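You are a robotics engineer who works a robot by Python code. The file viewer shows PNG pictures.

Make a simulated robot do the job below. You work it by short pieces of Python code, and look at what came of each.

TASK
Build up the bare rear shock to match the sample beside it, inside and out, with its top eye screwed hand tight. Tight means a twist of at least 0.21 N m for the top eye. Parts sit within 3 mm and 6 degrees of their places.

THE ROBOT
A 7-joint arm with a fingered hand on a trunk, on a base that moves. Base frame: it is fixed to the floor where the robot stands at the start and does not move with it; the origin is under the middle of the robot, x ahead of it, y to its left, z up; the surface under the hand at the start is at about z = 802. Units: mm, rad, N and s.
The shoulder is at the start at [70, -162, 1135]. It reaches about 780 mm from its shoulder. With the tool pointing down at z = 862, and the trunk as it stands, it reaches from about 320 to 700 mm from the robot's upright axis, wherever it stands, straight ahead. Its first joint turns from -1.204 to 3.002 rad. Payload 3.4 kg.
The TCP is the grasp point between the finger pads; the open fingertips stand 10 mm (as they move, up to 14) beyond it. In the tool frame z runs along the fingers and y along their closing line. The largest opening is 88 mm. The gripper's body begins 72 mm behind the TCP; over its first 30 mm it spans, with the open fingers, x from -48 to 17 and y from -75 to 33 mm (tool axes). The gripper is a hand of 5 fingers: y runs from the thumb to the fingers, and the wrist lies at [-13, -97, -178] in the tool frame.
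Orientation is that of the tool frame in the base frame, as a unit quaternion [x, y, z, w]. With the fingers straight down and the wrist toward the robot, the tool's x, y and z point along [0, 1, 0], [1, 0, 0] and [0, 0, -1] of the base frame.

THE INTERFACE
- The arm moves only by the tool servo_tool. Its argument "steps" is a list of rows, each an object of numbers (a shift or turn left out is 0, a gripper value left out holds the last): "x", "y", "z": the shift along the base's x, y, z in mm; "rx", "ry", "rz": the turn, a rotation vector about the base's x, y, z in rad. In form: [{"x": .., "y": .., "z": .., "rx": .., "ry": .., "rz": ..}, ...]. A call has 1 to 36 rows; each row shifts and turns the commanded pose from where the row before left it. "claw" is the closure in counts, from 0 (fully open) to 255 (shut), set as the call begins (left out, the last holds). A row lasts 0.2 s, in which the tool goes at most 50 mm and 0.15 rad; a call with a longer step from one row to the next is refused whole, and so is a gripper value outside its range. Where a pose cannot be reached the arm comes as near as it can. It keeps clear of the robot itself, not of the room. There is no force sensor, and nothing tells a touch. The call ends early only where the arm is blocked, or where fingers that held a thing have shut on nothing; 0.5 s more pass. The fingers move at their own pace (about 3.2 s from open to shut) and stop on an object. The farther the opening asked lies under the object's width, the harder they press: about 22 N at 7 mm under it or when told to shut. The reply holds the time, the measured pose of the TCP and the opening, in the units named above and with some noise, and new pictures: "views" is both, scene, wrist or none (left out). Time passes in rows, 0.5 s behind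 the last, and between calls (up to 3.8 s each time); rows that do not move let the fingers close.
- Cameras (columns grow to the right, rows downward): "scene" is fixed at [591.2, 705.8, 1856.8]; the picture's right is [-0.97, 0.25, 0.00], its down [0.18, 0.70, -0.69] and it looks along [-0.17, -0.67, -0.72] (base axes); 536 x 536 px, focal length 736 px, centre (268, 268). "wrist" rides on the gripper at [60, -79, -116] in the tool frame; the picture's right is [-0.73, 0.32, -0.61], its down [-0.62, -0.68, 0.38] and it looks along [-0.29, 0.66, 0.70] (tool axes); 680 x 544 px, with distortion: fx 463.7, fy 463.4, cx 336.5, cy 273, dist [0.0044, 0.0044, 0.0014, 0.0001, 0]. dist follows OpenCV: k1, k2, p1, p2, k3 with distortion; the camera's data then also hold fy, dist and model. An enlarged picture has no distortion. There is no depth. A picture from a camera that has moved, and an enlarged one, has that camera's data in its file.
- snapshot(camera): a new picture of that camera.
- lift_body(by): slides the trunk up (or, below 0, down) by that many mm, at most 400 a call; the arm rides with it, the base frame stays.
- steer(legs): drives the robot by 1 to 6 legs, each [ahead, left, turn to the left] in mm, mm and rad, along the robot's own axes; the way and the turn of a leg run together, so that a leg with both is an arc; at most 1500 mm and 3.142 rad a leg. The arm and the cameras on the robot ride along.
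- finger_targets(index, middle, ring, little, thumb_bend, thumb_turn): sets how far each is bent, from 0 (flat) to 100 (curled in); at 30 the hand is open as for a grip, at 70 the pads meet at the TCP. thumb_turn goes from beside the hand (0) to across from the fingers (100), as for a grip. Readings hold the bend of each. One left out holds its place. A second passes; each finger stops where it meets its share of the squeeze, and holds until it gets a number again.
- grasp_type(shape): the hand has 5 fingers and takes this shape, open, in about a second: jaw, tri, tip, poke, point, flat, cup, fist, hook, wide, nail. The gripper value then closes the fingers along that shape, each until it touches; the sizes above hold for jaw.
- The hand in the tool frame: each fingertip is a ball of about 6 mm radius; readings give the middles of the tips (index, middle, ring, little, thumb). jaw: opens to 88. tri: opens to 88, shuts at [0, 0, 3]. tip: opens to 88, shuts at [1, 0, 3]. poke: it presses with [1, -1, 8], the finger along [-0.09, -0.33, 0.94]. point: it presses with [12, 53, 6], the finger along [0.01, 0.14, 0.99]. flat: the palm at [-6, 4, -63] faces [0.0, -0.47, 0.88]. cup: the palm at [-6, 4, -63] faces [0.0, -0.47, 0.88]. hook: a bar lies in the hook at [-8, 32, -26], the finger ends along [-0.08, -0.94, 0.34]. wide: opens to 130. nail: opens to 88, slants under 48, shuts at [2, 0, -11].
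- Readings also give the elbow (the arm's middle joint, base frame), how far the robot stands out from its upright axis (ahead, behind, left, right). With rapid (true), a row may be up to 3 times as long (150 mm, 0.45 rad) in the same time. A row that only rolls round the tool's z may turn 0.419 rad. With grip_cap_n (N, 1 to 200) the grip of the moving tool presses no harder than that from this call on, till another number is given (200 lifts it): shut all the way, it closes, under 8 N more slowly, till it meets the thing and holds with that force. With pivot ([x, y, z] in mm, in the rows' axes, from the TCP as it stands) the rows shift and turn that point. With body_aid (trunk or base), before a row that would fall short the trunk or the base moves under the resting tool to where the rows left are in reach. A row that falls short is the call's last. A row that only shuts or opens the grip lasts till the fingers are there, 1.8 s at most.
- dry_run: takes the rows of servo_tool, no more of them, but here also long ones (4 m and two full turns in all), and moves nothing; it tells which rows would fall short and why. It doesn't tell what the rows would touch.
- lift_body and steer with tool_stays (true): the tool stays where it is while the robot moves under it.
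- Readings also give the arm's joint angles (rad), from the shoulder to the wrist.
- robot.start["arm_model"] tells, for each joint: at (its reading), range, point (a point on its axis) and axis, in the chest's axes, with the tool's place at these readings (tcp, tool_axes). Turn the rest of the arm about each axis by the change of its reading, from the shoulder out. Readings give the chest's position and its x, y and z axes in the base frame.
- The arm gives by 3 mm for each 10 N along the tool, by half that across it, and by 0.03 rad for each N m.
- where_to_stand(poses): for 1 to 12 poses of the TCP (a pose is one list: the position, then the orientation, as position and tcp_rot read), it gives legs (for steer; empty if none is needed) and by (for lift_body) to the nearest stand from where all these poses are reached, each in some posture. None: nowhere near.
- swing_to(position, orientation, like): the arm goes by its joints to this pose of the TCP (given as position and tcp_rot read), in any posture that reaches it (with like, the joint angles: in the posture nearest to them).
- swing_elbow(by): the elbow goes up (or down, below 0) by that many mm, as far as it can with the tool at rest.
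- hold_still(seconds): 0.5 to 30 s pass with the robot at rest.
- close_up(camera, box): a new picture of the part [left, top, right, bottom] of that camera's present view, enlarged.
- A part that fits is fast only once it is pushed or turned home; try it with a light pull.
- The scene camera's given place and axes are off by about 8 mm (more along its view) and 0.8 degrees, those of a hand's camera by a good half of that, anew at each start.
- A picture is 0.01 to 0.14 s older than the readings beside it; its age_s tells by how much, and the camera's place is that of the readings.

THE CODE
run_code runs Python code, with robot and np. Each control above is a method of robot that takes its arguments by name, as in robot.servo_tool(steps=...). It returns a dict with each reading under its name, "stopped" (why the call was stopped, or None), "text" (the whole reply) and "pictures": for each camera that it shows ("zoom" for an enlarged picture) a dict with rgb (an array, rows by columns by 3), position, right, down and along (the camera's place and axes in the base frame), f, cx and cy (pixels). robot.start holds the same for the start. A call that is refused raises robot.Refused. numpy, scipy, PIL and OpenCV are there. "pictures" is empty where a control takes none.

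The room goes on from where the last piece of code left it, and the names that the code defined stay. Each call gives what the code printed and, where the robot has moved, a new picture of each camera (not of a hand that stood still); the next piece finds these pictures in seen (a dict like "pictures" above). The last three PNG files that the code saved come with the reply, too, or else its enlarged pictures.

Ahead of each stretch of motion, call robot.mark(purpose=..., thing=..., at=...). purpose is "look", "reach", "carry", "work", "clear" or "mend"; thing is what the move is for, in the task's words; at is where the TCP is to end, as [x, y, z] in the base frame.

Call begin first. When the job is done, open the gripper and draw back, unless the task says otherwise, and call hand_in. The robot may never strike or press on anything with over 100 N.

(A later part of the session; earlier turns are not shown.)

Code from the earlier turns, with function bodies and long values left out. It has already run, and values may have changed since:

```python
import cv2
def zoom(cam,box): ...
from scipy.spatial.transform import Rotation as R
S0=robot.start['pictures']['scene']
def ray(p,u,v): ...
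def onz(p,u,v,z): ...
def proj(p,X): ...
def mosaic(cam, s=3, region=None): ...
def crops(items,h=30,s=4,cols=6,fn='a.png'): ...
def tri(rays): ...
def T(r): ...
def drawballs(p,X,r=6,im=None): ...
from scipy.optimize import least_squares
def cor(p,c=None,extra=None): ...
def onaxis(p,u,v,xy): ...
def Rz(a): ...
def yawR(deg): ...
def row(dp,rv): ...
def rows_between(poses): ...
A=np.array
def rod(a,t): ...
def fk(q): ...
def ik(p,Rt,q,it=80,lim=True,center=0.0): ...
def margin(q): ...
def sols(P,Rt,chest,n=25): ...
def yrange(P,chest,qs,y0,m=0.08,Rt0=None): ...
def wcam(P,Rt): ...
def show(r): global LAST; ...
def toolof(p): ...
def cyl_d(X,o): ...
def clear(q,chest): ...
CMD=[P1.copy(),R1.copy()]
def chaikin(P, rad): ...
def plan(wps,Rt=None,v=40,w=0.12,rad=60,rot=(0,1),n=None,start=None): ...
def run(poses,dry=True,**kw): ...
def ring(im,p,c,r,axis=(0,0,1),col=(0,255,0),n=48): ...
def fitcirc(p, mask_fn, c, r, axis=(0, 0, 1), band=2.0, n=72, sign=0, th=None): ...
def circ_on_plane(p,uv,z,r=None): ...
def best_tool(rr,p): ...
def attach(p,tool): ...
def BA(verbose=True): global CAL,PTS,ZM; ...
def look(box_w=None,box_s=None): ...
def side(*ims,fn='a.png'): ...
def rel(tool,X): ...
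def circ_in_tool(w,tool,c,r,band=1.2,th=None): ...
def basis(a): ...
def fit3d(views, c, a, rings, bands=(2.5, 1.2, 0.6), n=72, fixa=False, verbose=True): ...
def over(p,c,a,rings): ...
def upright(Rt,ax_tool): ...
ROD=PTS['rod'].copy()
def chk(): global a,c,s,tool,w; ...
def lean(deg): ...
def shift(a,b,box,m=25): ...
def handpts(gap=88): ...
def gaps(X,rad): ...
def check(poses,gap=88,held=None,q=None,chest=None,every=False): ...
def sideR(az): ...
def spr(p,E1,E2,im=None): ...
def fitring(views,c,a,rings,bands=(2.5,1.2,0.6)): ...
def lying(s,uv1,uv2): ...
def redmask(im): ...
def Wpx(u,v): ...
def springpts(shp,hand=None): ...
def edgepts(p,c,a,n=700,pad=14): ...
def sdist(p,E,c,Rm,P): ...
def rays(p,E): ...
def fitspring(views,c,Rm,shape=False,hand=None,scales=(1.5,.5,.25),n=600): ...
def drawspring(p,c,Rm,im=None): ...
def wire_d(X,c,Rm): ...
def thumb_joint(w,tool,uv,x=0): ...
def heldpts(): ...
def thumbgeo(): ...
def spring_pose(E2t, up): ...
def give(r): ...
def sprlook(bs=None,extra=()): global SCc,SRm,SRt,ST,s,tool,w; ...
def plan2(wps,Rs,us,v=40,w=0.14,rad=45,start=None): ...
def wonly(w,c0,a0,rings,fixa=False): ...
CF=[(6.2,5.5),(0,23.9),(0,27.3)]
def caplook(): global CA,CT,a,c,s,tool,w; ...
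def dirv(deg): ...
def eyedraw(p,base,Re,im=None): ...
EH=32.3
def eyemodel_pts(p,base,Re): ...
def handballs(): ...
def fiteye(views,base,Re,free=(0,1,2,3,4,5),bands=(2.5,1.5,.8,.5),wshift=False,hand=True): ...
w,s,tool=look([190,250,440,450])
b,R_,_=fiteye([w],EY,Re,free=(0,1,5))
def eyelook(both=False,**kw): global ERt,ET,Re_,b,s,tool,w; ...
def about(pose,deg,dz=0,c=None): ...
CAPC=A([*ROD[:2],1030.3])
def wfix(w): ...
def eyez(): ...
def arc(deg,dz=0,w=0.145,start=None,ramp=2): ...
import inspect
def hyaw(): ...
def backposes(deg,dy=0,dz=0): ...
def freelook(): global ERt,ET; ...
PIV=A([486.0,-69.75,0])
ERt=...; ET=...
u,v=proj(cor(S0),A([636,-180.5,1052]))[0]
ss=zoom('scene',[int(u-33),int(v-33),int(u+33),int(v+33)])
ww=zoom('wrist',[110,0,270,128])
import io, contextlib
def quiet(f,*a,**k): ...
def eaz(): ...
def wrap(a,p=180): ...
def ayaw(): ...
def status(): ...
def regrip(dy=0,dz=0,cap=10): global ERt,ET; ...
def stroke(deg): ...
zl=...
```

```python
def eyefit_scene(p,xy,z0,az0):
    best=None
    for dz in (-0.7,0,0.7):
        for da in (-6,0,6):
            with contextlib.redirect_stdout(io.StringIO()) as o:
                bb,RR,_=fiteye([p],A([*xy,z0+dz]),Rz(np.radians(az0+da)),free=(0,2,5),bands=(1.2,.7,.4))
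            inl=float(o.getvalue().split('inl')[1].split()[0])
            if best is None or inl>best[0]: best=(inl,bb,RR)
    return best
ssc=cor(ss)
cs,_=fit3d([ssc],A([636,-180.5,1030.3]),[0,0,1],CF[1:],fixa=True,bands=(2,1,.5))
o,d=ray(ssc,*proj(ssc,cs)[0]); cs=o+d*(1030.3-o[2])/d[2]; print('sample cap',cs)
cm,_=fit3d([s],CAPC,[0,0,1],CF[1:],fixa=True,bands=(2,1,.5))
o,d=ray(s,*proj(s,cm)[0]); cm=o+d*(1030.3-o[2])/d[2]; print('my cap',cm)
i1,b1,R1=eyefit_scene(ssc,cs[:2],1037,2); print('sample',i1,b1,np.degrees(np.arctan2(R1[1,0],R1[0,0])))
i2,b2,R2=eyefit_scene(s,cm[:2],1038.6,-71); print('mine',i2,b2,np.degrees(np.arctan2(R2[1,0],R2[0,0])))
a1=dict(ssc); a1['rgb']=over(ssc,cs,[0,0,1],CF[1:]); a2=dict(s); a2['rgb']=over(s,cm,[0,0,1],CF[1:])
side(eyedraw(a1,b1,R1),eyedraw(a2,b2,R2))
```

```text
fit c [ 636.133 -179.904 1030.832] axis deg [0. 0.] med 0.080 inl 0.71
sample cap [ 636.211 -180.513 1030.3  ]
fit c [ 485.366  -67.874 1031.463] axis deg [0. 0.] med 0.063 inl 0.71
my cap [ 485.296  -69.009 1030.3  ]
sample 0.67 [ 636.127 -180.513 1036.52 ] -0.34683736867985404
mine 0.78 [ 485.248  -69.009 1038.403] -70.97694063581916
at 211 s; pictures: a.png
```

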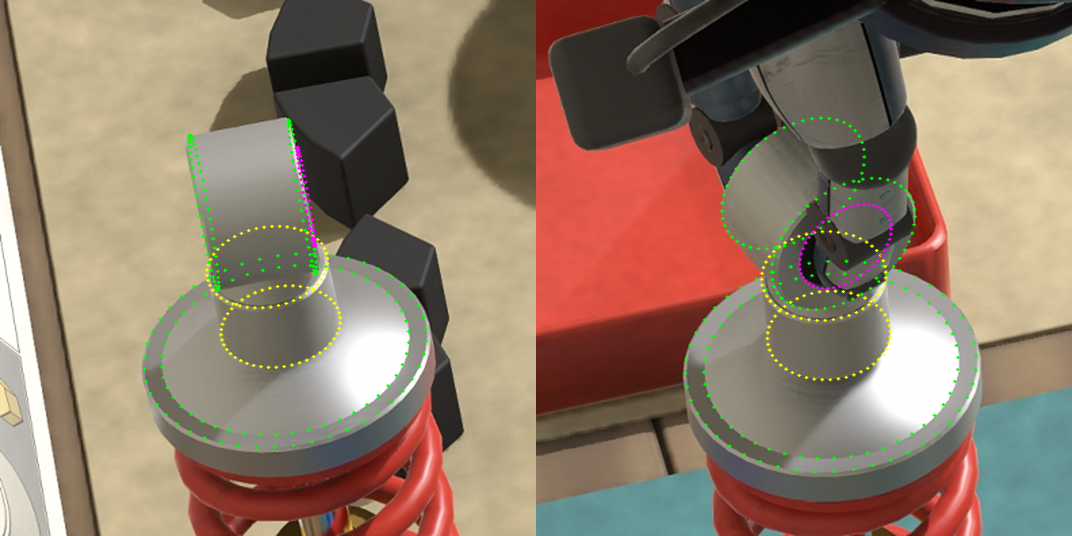

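```python
def eyefit_w(p,base,az0,das=(-6,0,6,12)):
    best=None
    for da in das:
        for bands in ((2.5,1.5,.8,.5),(1.5,.8,.4)):
            with contextlib.redirect_stdout(io.StringIO()) as o:
                bb,RR,_=fiteye([p],base,Rz(np.radians(az0+da)),free=(0,1,2,5),bands=bands)
            inl=float(o.getvalue().split('inl')[1].split()[0])
            if best is None or inl>best[0]: best=(inl,bb,RR)
    return best
ZE=1038.67; LAG=0
def status():
    global w,s,tool,b,Re_,ET,ERt,ZE,LAG
    u,v=proj(cor(S0),A([*ROD[:2],1052]))[0]
    w,s,tool=look([170,255,420,455],[int(u-33),int(v-33),int(u+33),int(v+33)])
    inl,bw,Re_=eyefit_w(w,A([*ROD[:2],ZE-.3]),hyaw()+LAG)
    i2,bs,Rs=eyefit_scene(s,ROD[:2],ZE-.3,eaz()); ZE=bs[2]; b=A([*ROD[:2],ZE])
    ET,ERt=rel(tool,bw),tool[1].T@Re_; LAG=wrap(eaz()-hyaw())
    ty=np.degrees(np.arctan2(tool[1][1,1],tool[1][0,1]))
    print('t %.0f z %.2f az %.1f (scene %.1f) inl %.2f %.2f cmd yaw %.1f hand lag %.2f / %.2f eye lag %.1f'%(LAST['clock'],ZE,eaz(),np.degrees(np.arctan2(Rs[1,0],Rs[0,0])),inl,i2,hyaw(),ayaw()-hyaw(),ty-hyaw(),LAG),'ring',(ET+EH*ERt[:,2]).round(1),'err',(T(LAST)[0]-CMD[0]).round(1),'gap',LAST['finger_gap'],'\n   q',LAST['joint angles'],'tips',A(LAST['fingertips'])[[0,1,4]].tolist(),LAST['bend'])
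    side(eyedraw(w,bw,Re_),eyedraw(s,bs,Rs))
    return ZE,LAG
status()
regrip(); LAG=0
stroke(-77-hyaw())
```

```text
t 211 z 1038.63 az -70.9 (scene -71.0) inl 0.84 0.79 cmd yaw -77.0 hand lag -0.03 / -0.03 eye lag 6.1 ring [ 0.3 -4.2  0.2] err [ 0.8  1.2 -0.4] gap 12.5 
   q [1.995, 0.045, -2.402, 1.67, 1.73, -1.368, 2.745] tips [[7.5, 9.4, 2.6], [-8.0, 11.7, 3.0], [-1.3, -15.1, 2.6]] [67.0, 65.0, 100.0, 100.0, 62.0, 100.0]
t 226 z 1038.02 az -77.0 (scene -76.5) inl 0.80 0.78 cmd yaw -77.0 hand lag -0.03 / -0.06 eye lag 0.0 ring [-0.  -4.2  0.7] err [1.6 0.9 0.8] gap 11.8 
   q [2.0, 0.038, -2.414, 1.67, 1.735, -1.356, 2.747] tips [[7.5, 11.0, 3.4], [-7.4, 9.5, 3.5], [0.3, -14.8, 2.5]] [67.0, 66.0, 100.0, 100.0, 61.0, 100.0]
at 226 s; pictures: scene, wrist, a.png
```

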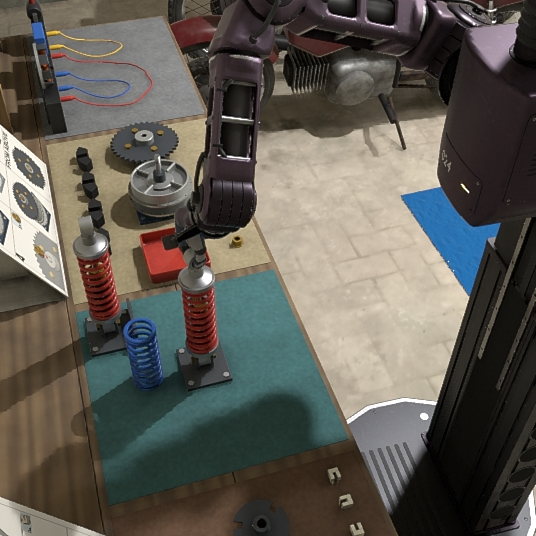

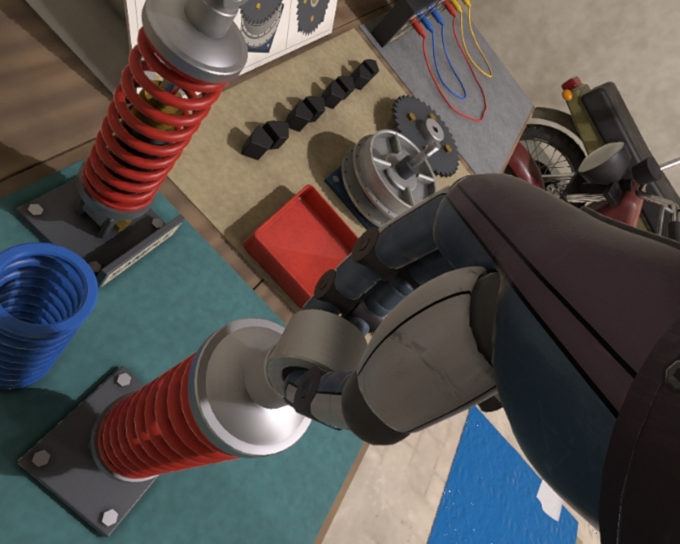

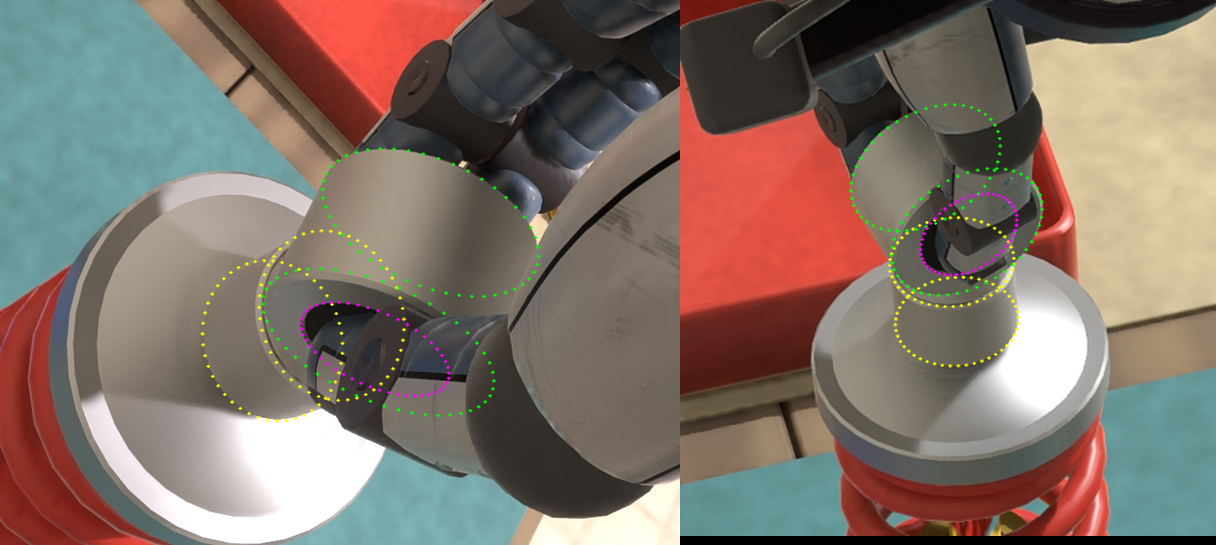

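```python
regrip(cap=22); LAG=0
z,lag=stroke(-150)
if lag<6 and ayaw()-hyaw()<0.15:
    z,lag=stroke(-77-hyaw())
```

```text
t 239 z 1037.92 az -40.0 (scene -39.5) inl 0.87 0.65 cmd yaw -47.0 hand lag 0.14 / 0.11 eye lag 7.0 ring [ 3.3 -4.6  0.7] err [-1.2 -1.   0.8] gap 9.6 
   q [1.913, 0.257, -2.241, 1.911, 1.257, -1.417, 2.499] tips [[6.8, 5.5, 3.0], [-4.9, 9.0, 4.0], [2.8, -13.9, 2.0]] [71.0, 65.0, 100.0, 100.0, 61.0, 100.0]
at 239 s; pictures: scene, wrist, a.png
```

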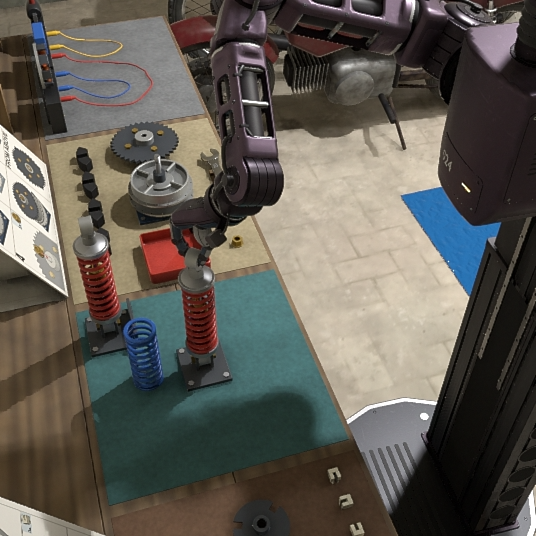

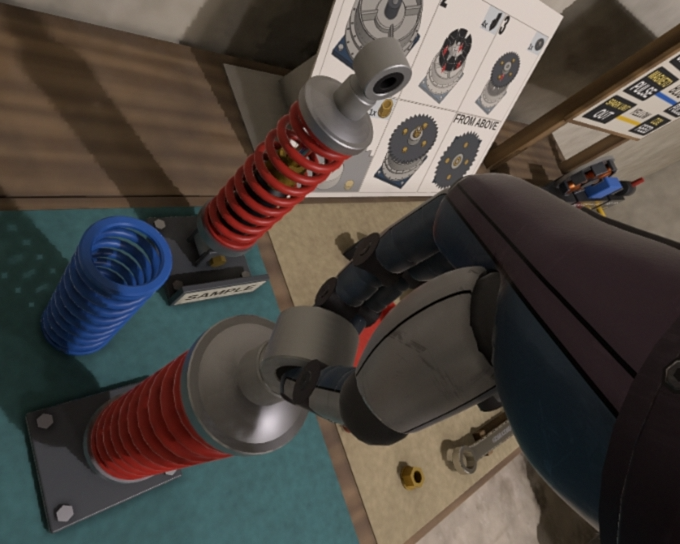

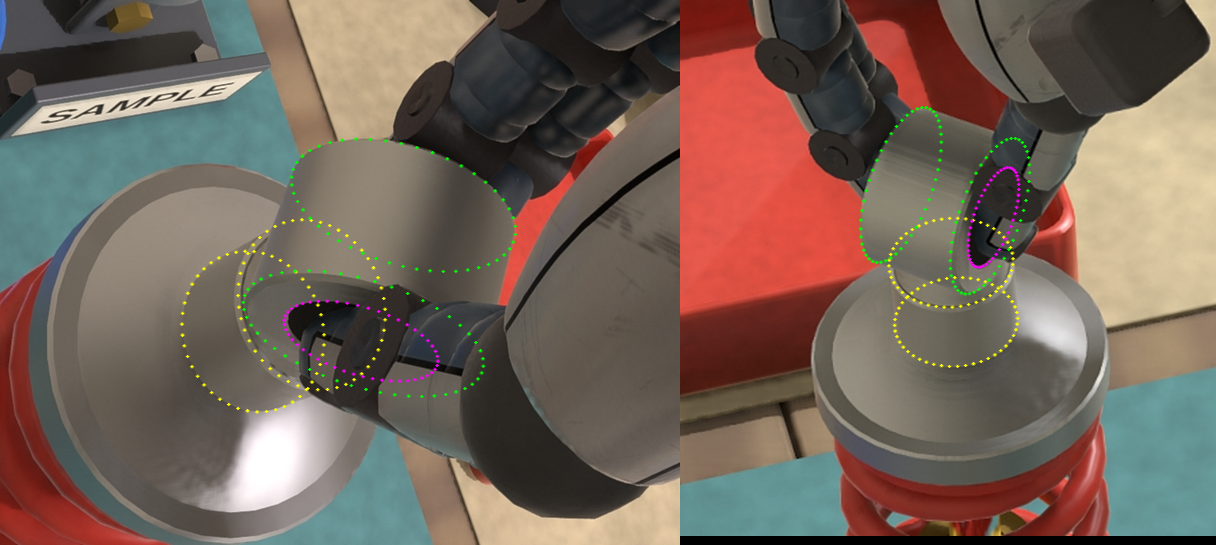

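```python
z,lag=stroke(-15)
```

```text
t 240 z 1037.52 az -55.0 (scene -55.1) inl 0.89 0.67 cmd yaw -62.0 hand lag -0.02 / -0.02 eye lag 7.0 ring [ 3.2 -4.5  0.8] err [-2.   0.1 -0.6] gap 9.6 
   q [1.946, 0.155, -2.3, 1.801, 1.47, -1.419, 2.651] tips [[6.8, 5.5, 3.0], [-4.9, 9.0, 4.0], [2.8, -13.9, 2.0]] [71.0, 65.0, 100.0, 100.0, 61.0, 100.0]
at 240 s; pictures: scene, wrist, a.png
```

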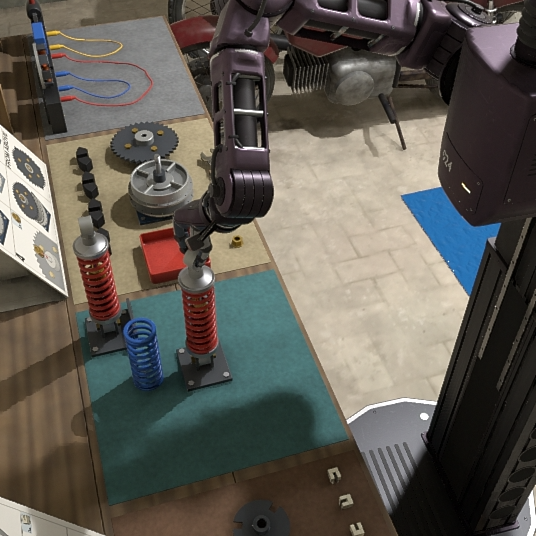

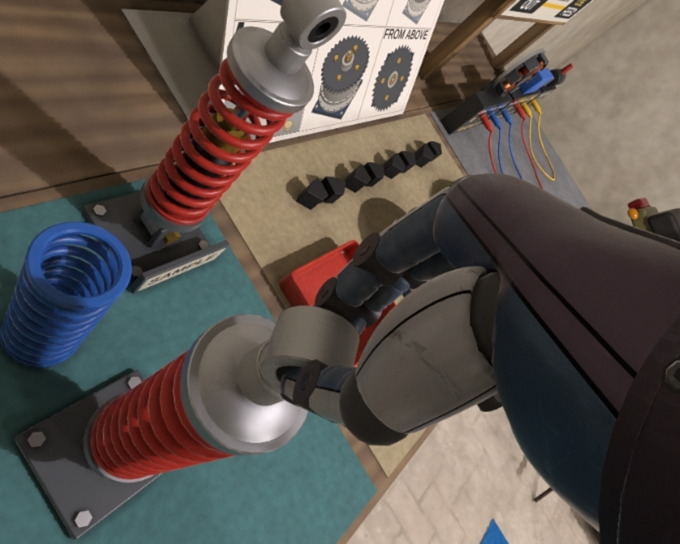

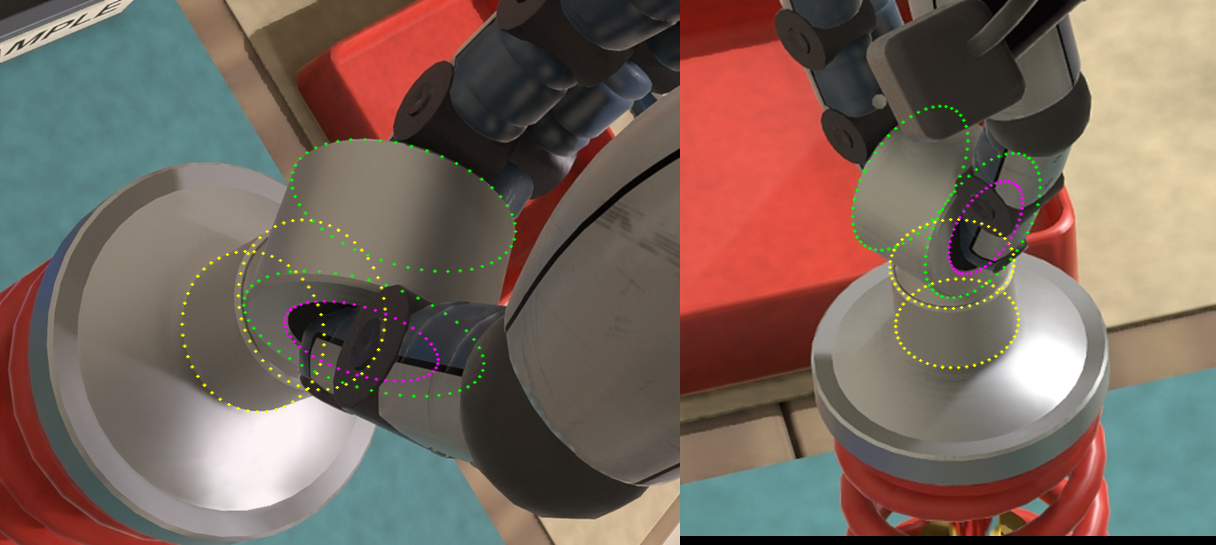

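```python
z,lag=stroke(-21)
```

```text
t 241 z 1037.40 az -75.8 (scene -76.1) inl 0.83 0.71 cmd yaw -83.0 hand lag 0.30 / 0.23 eye lag 7.2 ring [ 3.2 -4.7  0.9] err [-1.5 -1.4 -0.1] gap 9.6 
   q [1.976, 0.037, -2.396, 1.625, 1.784, -1.407, 2.789] tips [[6.8, 5.5, 3.0], [-4.9, 9.0, 4.0], [1.4, -15.0, 1.7]] [71.0, 66.0, 100.0, 100.0, 61.0, 100.0]
at 241 s; pictures: scene, wrist, a.png
```

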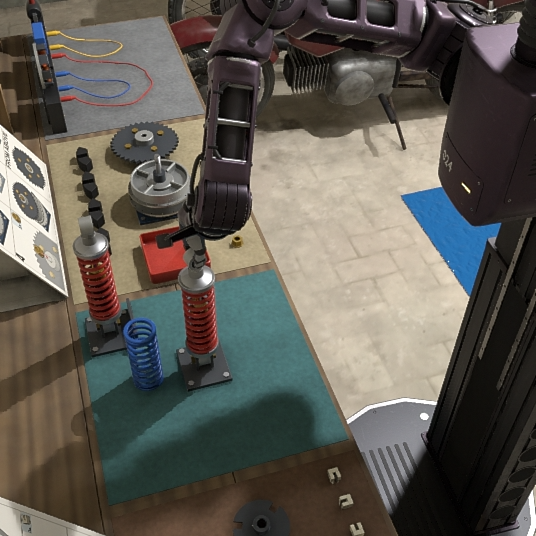

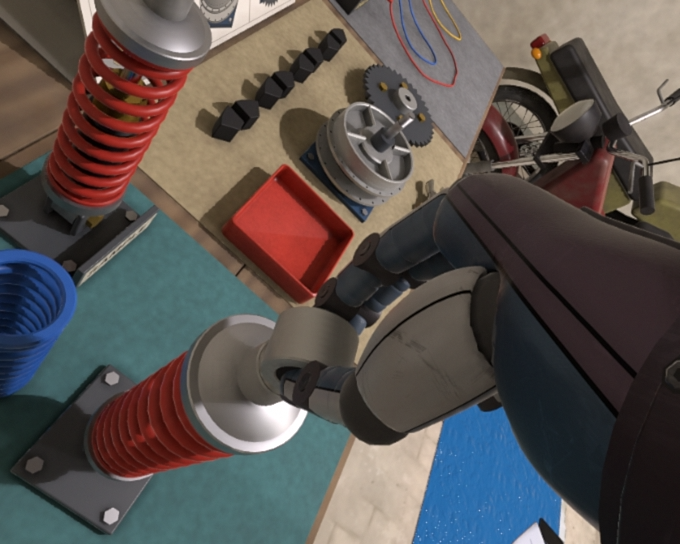

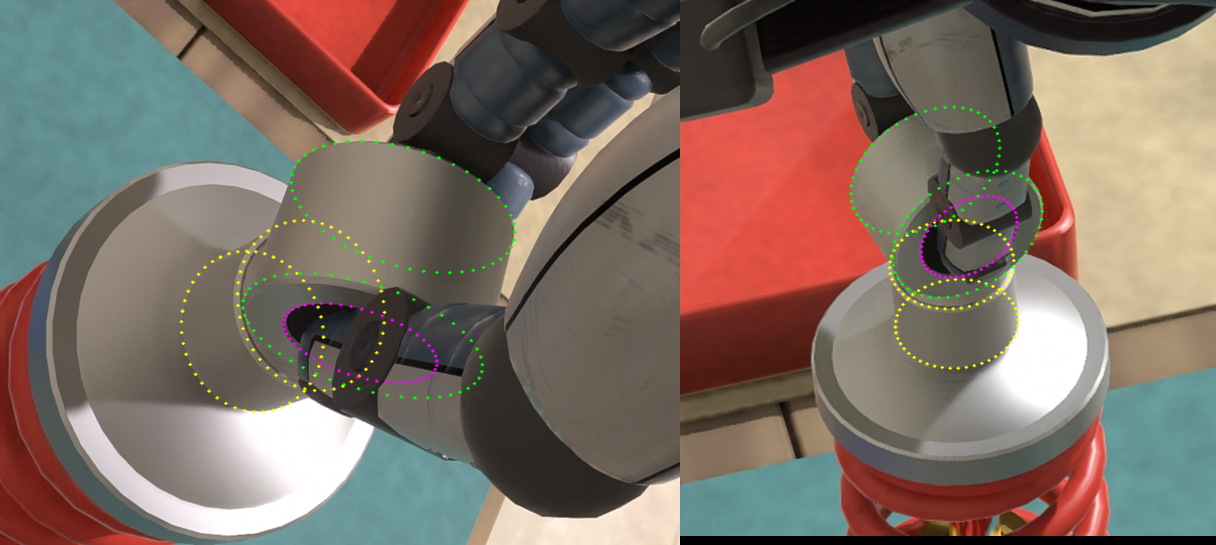

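```python
def regrip2(shift=(0,0,0),lag=0,cap=22):
    global LAG
    ps=arc(180+wrap(eaz()-hyaw())-lag); n=len(ps)
    ps=[(p+Rm@A(shift,float)*np.clip((i+1-(n-8))/8,0,1),Rm) for i,(p,Rm) in enumerate(ps)]
    assert robot.dry_run(steps=rows_between([tuple(CMD)]+ps))['text'].startswith('every')
    robot.mark(purpose='work',thing='top eye',at=[float(x) for x in ps[-1][0]])
    r=quiet(run,[tuple(CMD)],dry=False,claw=100); assert r['finger_gap']>46
    print('open:',end=' '); status()
    r=quiet(run,ps); assert r and not r['stopped'] and abs(ayaw()-hyaw())<1.5 and np.linalg.norm(T(r)[0]-CMD[0])<4.5
    LAG=lag; print('back:',end=' '); status()
    r=quiet(run,[tuple(CMD)],dry=False,claw=255,grip_cap_n=cap); assert r['finger_gap']<24
    print('shut:',end=' '); status()
regrip2(shift=(-2.8,1.4,0),lag=6)
l0=LAG
for k in range(3):
    z,lag=stroke(-15 if k==0 else -22)
    if lag-l0>2.5 or ayaw()-hyaw()>0.45: break
```

```text
open: t 242 z 1037.62 az -75.8 (scene -76.5) inl 0.66 0.71 cmd yaw -83.0 hand lag 0.31 / 0.21 eye lag 7.2 ring [-0.5 -3.   1.7] err [-1.   2.2  0.6] gap 52.5 
   q [1.977, 0.038, -2.393, 1.621, 1.784, -1.403, 2.786] tips [[7.6, 33.5, 2.4], [-7.0, 33.2, 2.4], [-0.2, -34.2, 1.9]] [46.0, 46.0, 96.0, 97.0, 47.0, 99.0]
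back: t 247 z 1037.35 az 103.8 (scene 100.8) inl 0.73 0.59 cmd yaw 98.2 hand lag 0.19 / 0.24 eye lag 5.7 ring [ 3.3 -4.7  1.3] err [ 0.5  1.6 -0.2] gap 52.5 
   q [1.557, 0.67, -1.777, 1.538, 2.145, -0.984, -1.082] tips [[7.6, 33.5, 2.4], [-7.0, 33.2, 2.4], [-0.2, -34.2, 1.9]] [46.0, 46.0, 95.0, 97.0, 47.0, 99.0]
shut: t 250 z 1037.26 az 103.7 (scene 87.7) inl 0.79 0.67 cmd yaw 98.2 hand lag 0.07 / 0.11 eye lag 5.5 ring [ 3.5 -4.9  1.4] err [0.7 1.7 0. ] gap 10.0 
   q [1.557, 0.67, -1.777, 1.538, 2.145, -0.983, -1.08] tips [[6.5, 6.4, 3.2], [-6.9, 10.4, 3.9], [0.7, -14.6, 1.7]] [70.0, 66.0, 98.0, 100.0, 62.0, 100.0]
t 251 z 1037.13 az 90.9 (scene 101.9) inl 0.83 0.75 cmd yaw 83.2 hand lag -0.19 / -0.19 eye lag 7.7 ring [ 2.7 -4.9  1.5] err [1.3 1.4 1.6] gap 9.4 
   q [1.618, 0.728, -1.868, 1.669, 2.035, -0.775, -0.75] tips [[6.5, 5.4, 3.8], [-9.4, 10.3, 4.0], [-0.1, -15.0, 1.6]] [70.0, 65.0, 100.0, 100.0, 62.0, 100.0]
t 252 z 1037.54 az 79.8 (scene 80.6) inl 0.85 0.74 cmd yaw 61.2 hand lag 0.10 / 0.08 eye lag 18.6 ring [ 2.9 -4.9  1.2] err [ 1.2  2.7 -0.1] gap 9.4 
   q [1.801, 0.73, -2.128, 1.845, 1.684, -0.494, -0.045] tips [[7.6, 5.3, 2.3], [-3.8, 12.3, 4.2], [-1.1, -14.1, 1.7]] [71.0, 63.0, 100.0, 100.0, 62.0, 100.0]
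at 252 s; pictures: scene, wrist, a.png
```

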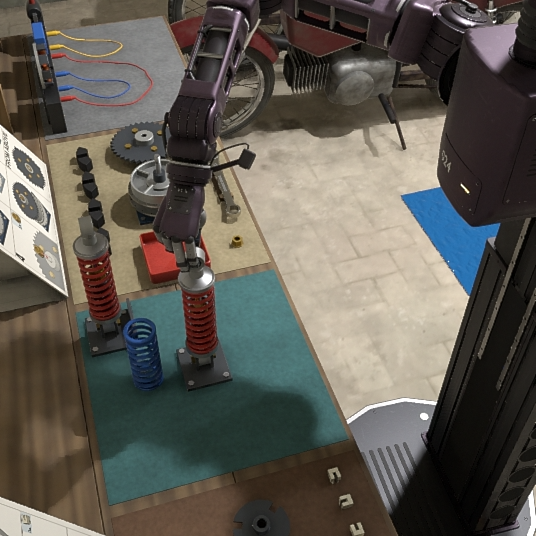

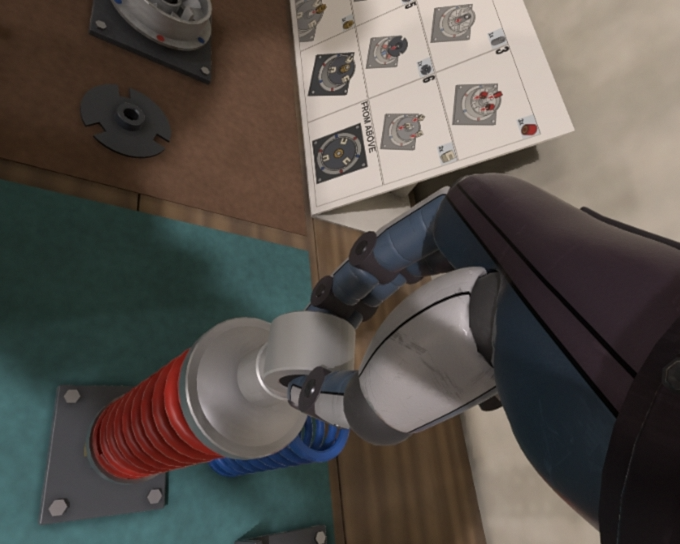

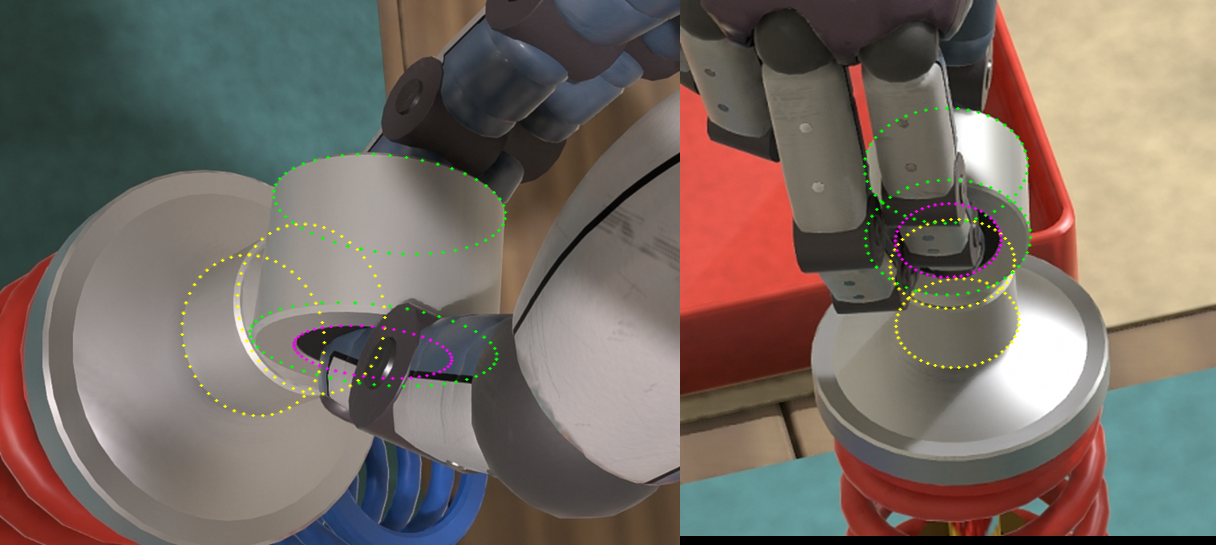

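```python
def yawread(n=8):
    ys=[]
    for i in range(n):
        rr=robot.snapshot(camera='wrist'); p=rr['pictures']['wrist']
        ys.append([np.degrees(np.arctan2(T(rr)[1][1,1],T(rr)[1][0,1]))-hyaw() if 'tcp_rot' in rr else np.nan, np.degrees(np.arctan2(p['along'][1],p['along'][0]))-hyaw()])
    ys=A(ys); print('yaw err mean',ys.mean(0),'sd',ys.std(0),'clock',rr.get('clock')); return p
P0=yawread(4)
z,lag=stroke(-8)
P1=yawread(4)
```

```text
yaw err mean [    nan -22.867] sd [nan  0.] clock None
t 253 z 1037.64 az 79.5 (scene 78.2) inl 0.72 0.65 cmd yaw 53.2 hand lag -0.38 / -0.35 eye lag 26.3 ring [ 5.6 -3.4  1.6] err [ 0.9 -1.1  0.7] gap 8.1 
   q [1.808, 0.74, -2.129, 1.901, 1.426, -0.51, 0.319] tips [[9.9, 5.5, 1.5], [-7.2, 10.3, 4.7], [-0.7, -12.0, 1.8]] [70.0, 65.0, 100.0, 100.0, 63.0, 100.0]
yaw err mean [    nan -23.097] sd [nan  0.] clock None
at 253 s; pictures: scene, wrist, a.png
```

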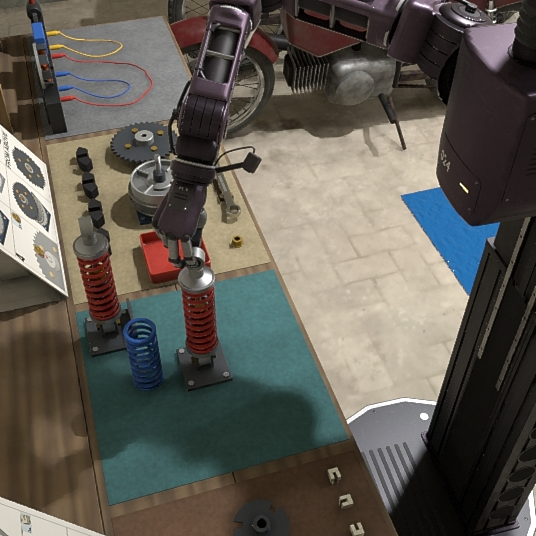

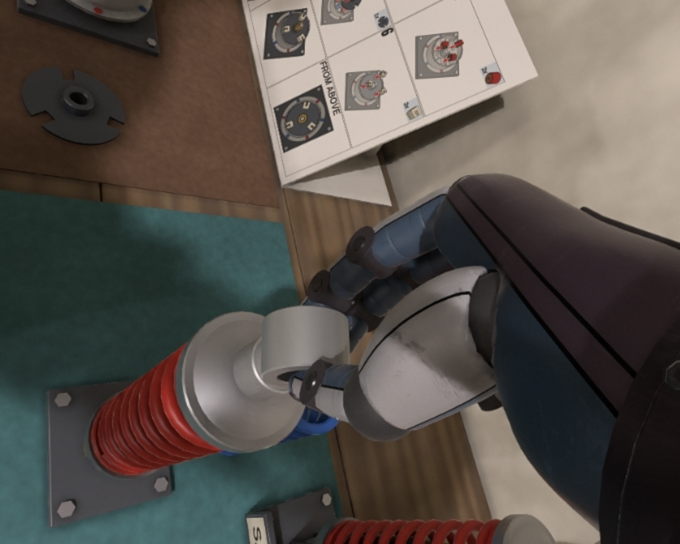

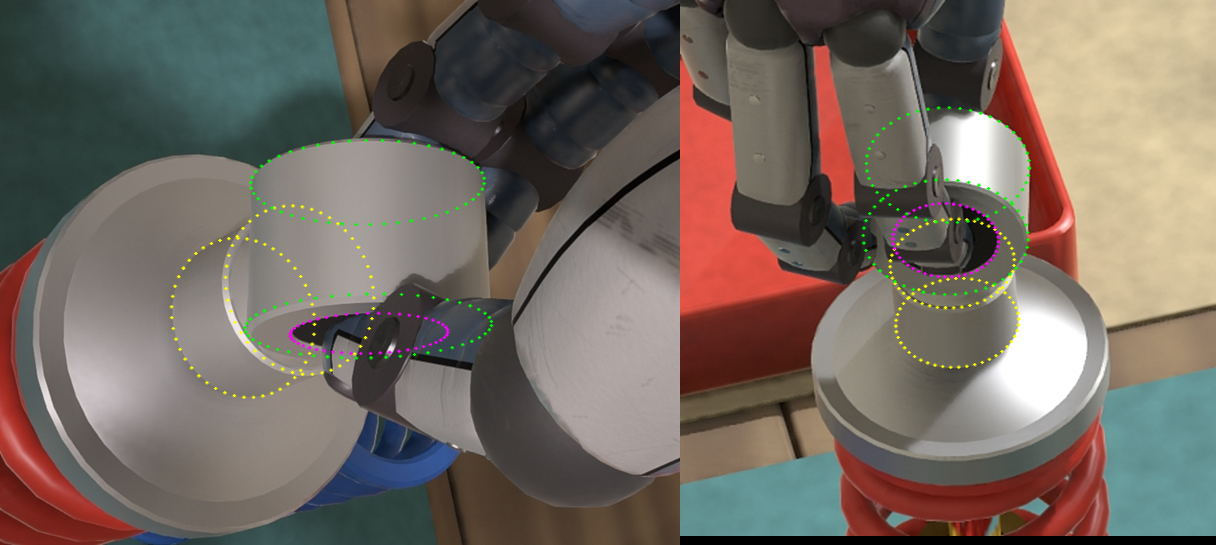

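```python
TL1=T(LAST)
ps=arc((79.6-90+3)-hyaw(),dz=0.8); n=len(ps)
ps=[(p+Rm@A([2.9,-2.1,0])*np.clip((i+1)/5,0,1),Rm) for i,(p,Rm) in enumerate(ps)]
check(ps,gap=52); print(robot.dry_run(steps=rows_between([tuple(CMD)]+ps))['text'])
robot.mark(purpose='work',thing='top eye',at=[float(x) for x in ps[-1][0]])
r=quiet(run,[tuple(CMD)],dry=False,claw=100); assert r['finger_gap']>46
P2=yawread(1); TL2=T(LAST); status()
az_seat=eaz()
r=run(ps); LAG=az_seat-hyaw()
status(); P3=yawread(1); TL3=T(LAST)
```

```text
{'rod': (24, 0), 'blue': (130, 5), 'samp': (89, 6), 'hub': (379, 8), 'tray': (274, 8), 'spring': (25, 4), 'table': (259, 3)} joint margin 0.24
every row is in reach
fingertips at the last pose, as now bent (base frame): [[495.0, -60.0, 1071.0], [497.0, -76.0, 1069.0], [482.0, -89.0, 1128.0], [480.0, -99.0, 1132.0], [476.0, -68.0, 1071.0]]
yaw err mean [    nan -23.236] sd [nan  0.] clock None
t 254 z 1037.89 az 84.8 (scene 84.9) inl 0.64 0.80 cmd yaw 53.2 hand lag -0.02 / -0.10 eye lag 31.6 ring [ 2.8 -4.3  1.6] err [-0.5  2.3  0.4] gap 52.1 
   q [1.808, 0.737, -2.129, 1.901, 1.422, -0.513, 0.321] tips [[8.0, 33.2, 2.9], [-6.7, 33.0, 3.0], [-0.3, -33.1, 2.7]] [46.0, 45.0, 96.0, 97.0, 47.0, 100.0]
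t 256.9 pos [ 487.7  -70.6 1072.4] yaw -7.38 z [-0.003  0.016 -1.   ] gap 52.1 stopped None 
 q [1.707, 0.592, -1.979, 2.089, 0.838, -1.312, 1.824] chest [0.6, -2.2, 1317.0] 
 bend [46.0, 45.0, 95.0, 96.0, 47.0, 100.0] tips [[8.9, 32.2, 3.7], [-6.7, 33.0, 3.0], [-21.0, -6.4, -46.7], [-31.2, -7.3, -51.8], [-0.3, -33.1, 2.7]]
 rows 9 err [-0.284 -0.555  0.33 ] [4.838 3.256 0.372] elbow [340.8, -313.8, 1340.0]
t 257 z 1037.85 az 85.3 (scene 84.9) inl 0.66 0.72 cmd yaw -7.4 hand lag 0.02 / 0.03 eye lag -87.3 ring [ 0.9 -2.1  2.6] err [-0.3 -0.6  0.3] gap 52.1 
   q [1.707, 0.592, -1.979, 2.089, 0.838, -1.312, 1.824] tips [[8.9, 32.2, 3.7], [-6.7, 33.0, 3.0], [-0.3, -33.1, 2.7]] [46.0, 45.0, 95.0, 96.0, 47.0, 100.0]
yaw err mean [    nan -23.112] sd [nan  0.] clock None
at 257 s; pictures: scene, wrist, a.png
```

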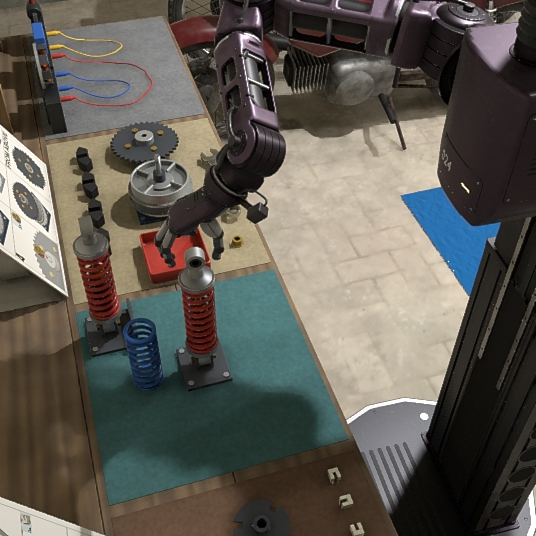

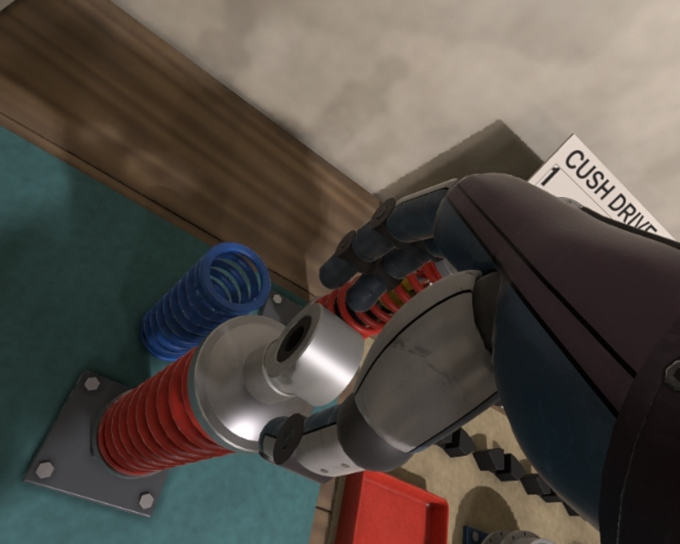

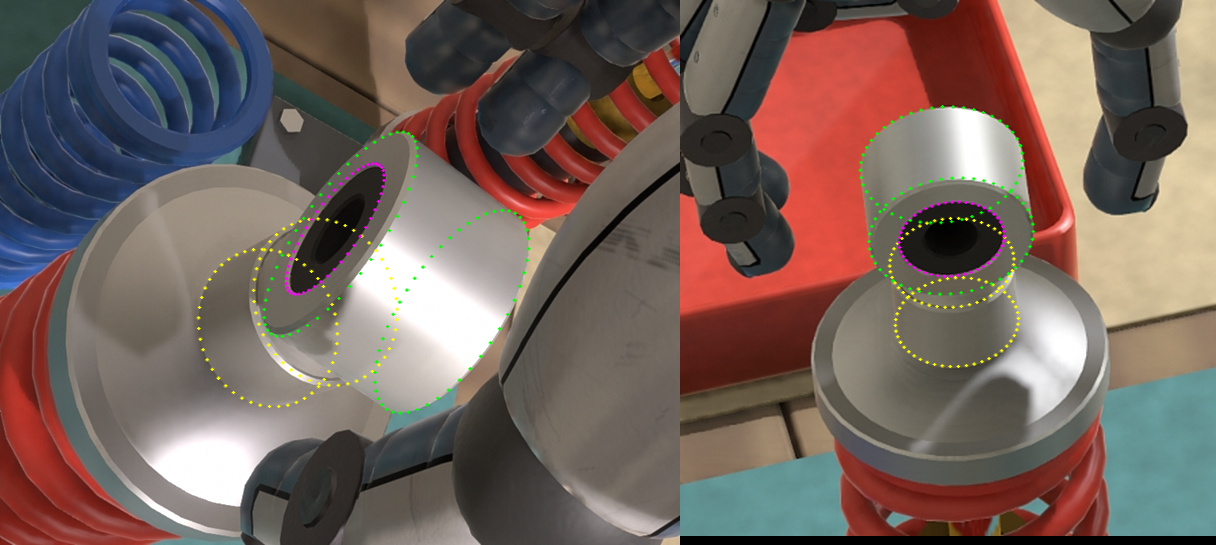

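```python
def wcam(p):
    q=dict(p); attach(q,toolof(p)); return cor(q)
def und(p,uv):
    K=A([[p['f'],0,p['cx']],[0,p.get('fy',p['f']),p['cy']],[0,0,1]]); return cv2.undistortPoints(A(uv,float).reshape(-1,1,2),K,A(p['dist'],float))[:,0]
def axes(p): return np.stack([p['right'],p['down'],p['along']],1)
def dproj(p,X):
    K=A([[p['f'],0,p['cx']],[0,p.get('fy',p['f']),p['cy']],[0,0,1]]); return cv2.projectPoints((X-p['position'])@axes(p),np.zeros(3),np.zeros(3),K,A(p['dist'],float))[0][:,0]
def relyaw(pa,pb,dcmd=0,polys=None,draw=False):
    a=wcam(pa); Ra=axes(a); U,_,Vt=np.linalg.svd(Ra); Ra=U@Vt
    for k,v in zip(('right','down','along'),Ra.T): a[k]=v
    ga,gb=[cv2.GaussianBlur(np.log(x['rgb'].astype(np.float32).mean(2)+15),(0,0),1.0) for x in (pa,pb)]
    ga,gb=[g-cv2.GaussianBlur(g,(0,0),6) for g in (ga,gb)]
    m=np.zeros(ga.shape,np.uint8)
    for pl in polys: cv2.fillPoly(m,[A(pl,np.int32)],1)
    vv,uu=np.nonzero(m); sel=(vv+uu)%2==0; vv,uu=vv[sel],uu[sel]
    d=np.c_[und(a,np.c_[uu,vv]+.5),np.ones(len(uu))]@Ra.T; X=a['position']+d*((802-a['position'][2])/d[:,2])[:,None]; I=ga[vv,uu]
    def cam(x):
        Q=R.from_rotvec(x[3:]*1e-3).as_matrix(); Z=Rz(np.radians(dcmd)); c=A([*ROD[:2],1072.]); q=dict(a); q['position']=c+Q@Z@(a['position']-c)+x[:3]
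        for k in('right','down','along'): q[k]=Q@Z@a[k]
        return q
    x=np.zeros(6)
    for sg in (3,1.5,0):
        g1,g2=[cv2.GaussianBlur(g,(0,0),sg) if sg else g for g in (ga,gb)]; I=g1[vv,uu]
        uv=dproj(cam(x),X); ok=(uv[:,0]>10)&(uv[:,0]<670)&(uv[:,1]>10)&(uv[:,1]<534)
        from scipy.ndimage import map_coordinates
        def res(x):
            uv=dproj(cam(x),X[ok])-.5; return map_coordinates(g2.astype(float),[uv[:,1],uv[:,0]],order=1,mode='nearest')-I[ok]
        def jac(x): 
            return np.stack([(res(x+e*.1)-res(x-e*.1))/.2 for e in np.eye(6)],1)
        so=least_squares(res,x,jac=jac,loss='cauchy',f_scale=.01,max_nfev=15); x=so.x
    sd=np.sqrt(np.diag(np.linalg.inv(so.jac.T@so.jac))*np.mean(np.minimum(so.fun**2,4e-4))*6)
    print('shift',x[:3].round(2),'rot mrad',x[3:].round(2),'sd',sd.round(2),'corr %.2f'%np.corrcoef(so.fun+I[ok],I[ok])[0,1],'=> twist change %.3f N m'%(x[5]/30))
    return x
PL53=[[(8,8),(240,8),(275,190),(300,285),(180,320),(90,380),(40,385),(40,535),(8,535)]]
PL53=[[(8,150),(130,150),(135,75),(140,8),(235,8),(275,190),(295,285),(180,320),(130,370),(40,378),(40,535),(8,535)]]
relyaw(P2,P1,0,PL53); relyaw(P2,P0,8,PL53)
side(P0['rgb'],P1['rgb'],P2['rgb'])
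```

```text
shift [ 1.28 -2.29 -0.08] rot mrad [ 4.67 -1.09 -4.17] sd [0.1  0.05 0.13 0.24 0.33 0.1 ] corr 0.97 => twist change -0.139 N m
shift [ 0.14  0.47 -0.14] rot mrad [ 3.91 -3.71  2.59] sd [0.12 0.06 0.15 0.31 0.41 0.13] corr 0.84 => twist change 0.086 N m
at 257 s; pictures: none, as the robot has not moved
```

```python
PL0=[[(8,8),(110,8),(330,185),(300,270),(260,232),(205,235),(130,320),(140,365),(85,362),(20,480),(8,500)],[(170,535),(165,480),(260,470),(300,490),(290,535)]]
Y3=hyaw()
robot.mark(purpose='work',thing='top eye',at=[float(x) for x in CMD[0]])
r=quiet(run,[(CMD[0]+CMD[1]@A([1.5,0,0]),CMD[1])]*7,dry=False,claw=255,grip_cap_n=200)
def st2():
    status(); p=robot.snapshot(camera='wrist')['pictures']['wrist']; x=relyaw(P3,p,hyaw()-Y3,PL0); LOG.append((hyaw(),eaz(),x,p)); return x
LOG=[]
st2()
def step(deg,n=3):
    ps=[about(tuple(CMD),deg*(i+1)/n,0,PIV) for i in range(n)]
    r=quiet(run,ps); assert r
    return st2()
if 22<LAST['finger_gap']<33:
    step(-10)
```

```text
t 259 z 1037.84 az -95.6 (scene -95.9) inl 0.64 0.73 cmd yaw -7.4 hand lag 0.19 / 0.22 eye lag -88.2 ring [-1.2 -1.9  1.3] err [-1.   1.2  0.2] gap 21.8 
   q [1.752, 0.571, -2.025, 2.089, 0.86, -1.285, 1.848] tips [[7.3, 16.7, 2.7], [-6.4, 16.6, 2.8], [-0.8, -19.0, 2.1]] [60.0, 60.0, 100.0, 100.0, 57.0, 100.0]
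shift [-0.28  2.53 -0.62] rot mrad [-1.75  2.92  2.49] sd [0.06 0.08 0.11 0.24 0.26 0.14] corr 0.95 => twist change 0.083 N m
at 259 s; pictures: scene, wrist, a.png
```

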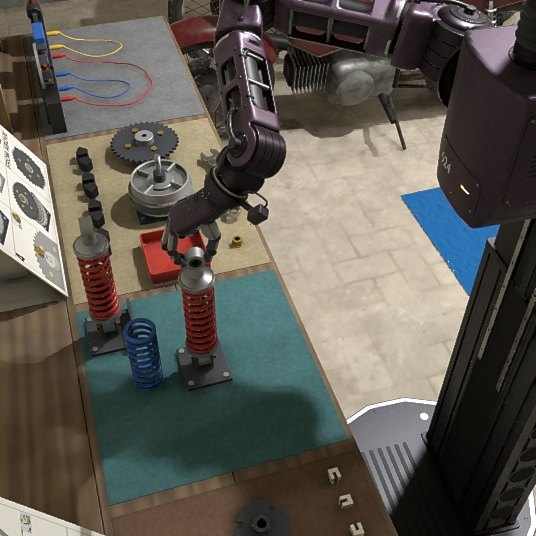

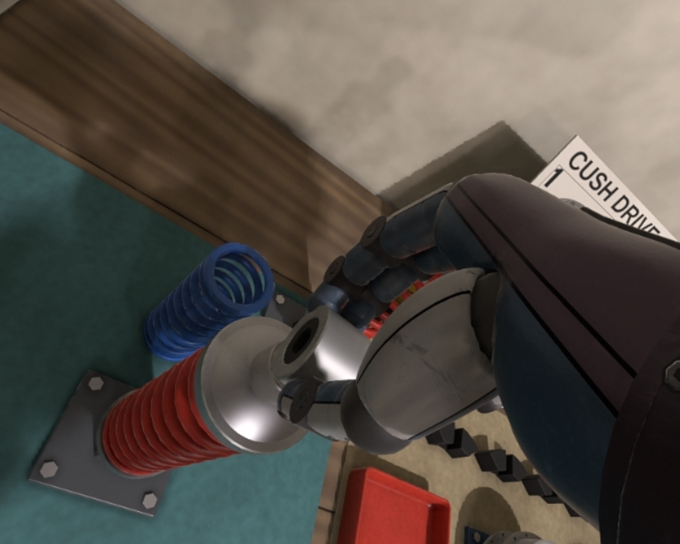

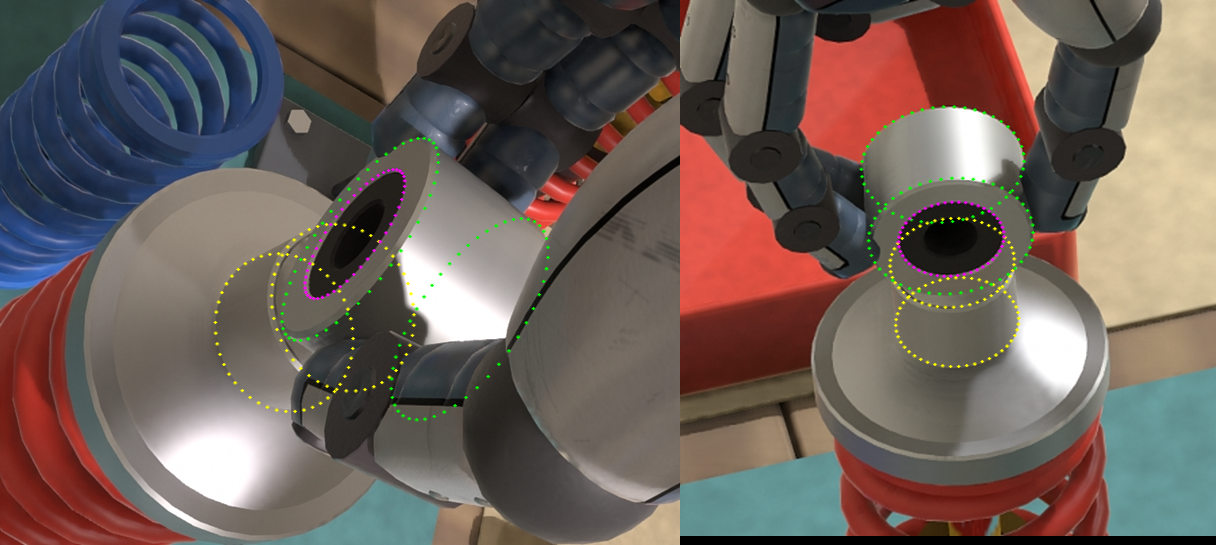

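```python
x=step(-10)
```

```text
t 260 z 1037.81 az -103.1 (scene -103.4) inl 0.67 0.71 cmd yaw -17.4 hand lag -0.00 / -0.09 eye lag -85.7 ring [-1.7 -2.3  2.7] err [-0.3  2.2  0.1] gap 21.5 
   q [1.799, 0.485, -2.084, 2.053, 0.935, -1.346, 2.042] tips [[6.5, 15.3, 2.8], [-6.4, 16.6, 2.8], [-1.3, -20.2, 2.3]] [61.0, 60.0, 100.0, 100.0, 60.0, 100.0]
shift [ 0.4   2.83 -0.21] rot mrad [-1.53  4.16 -2.45] sd [0.11 0.17 0.16 0.55 0.45 0.27] corr 0.84 => twist change -0.082 N m
at 260 s; pictures: scene, wrist, a.png
```

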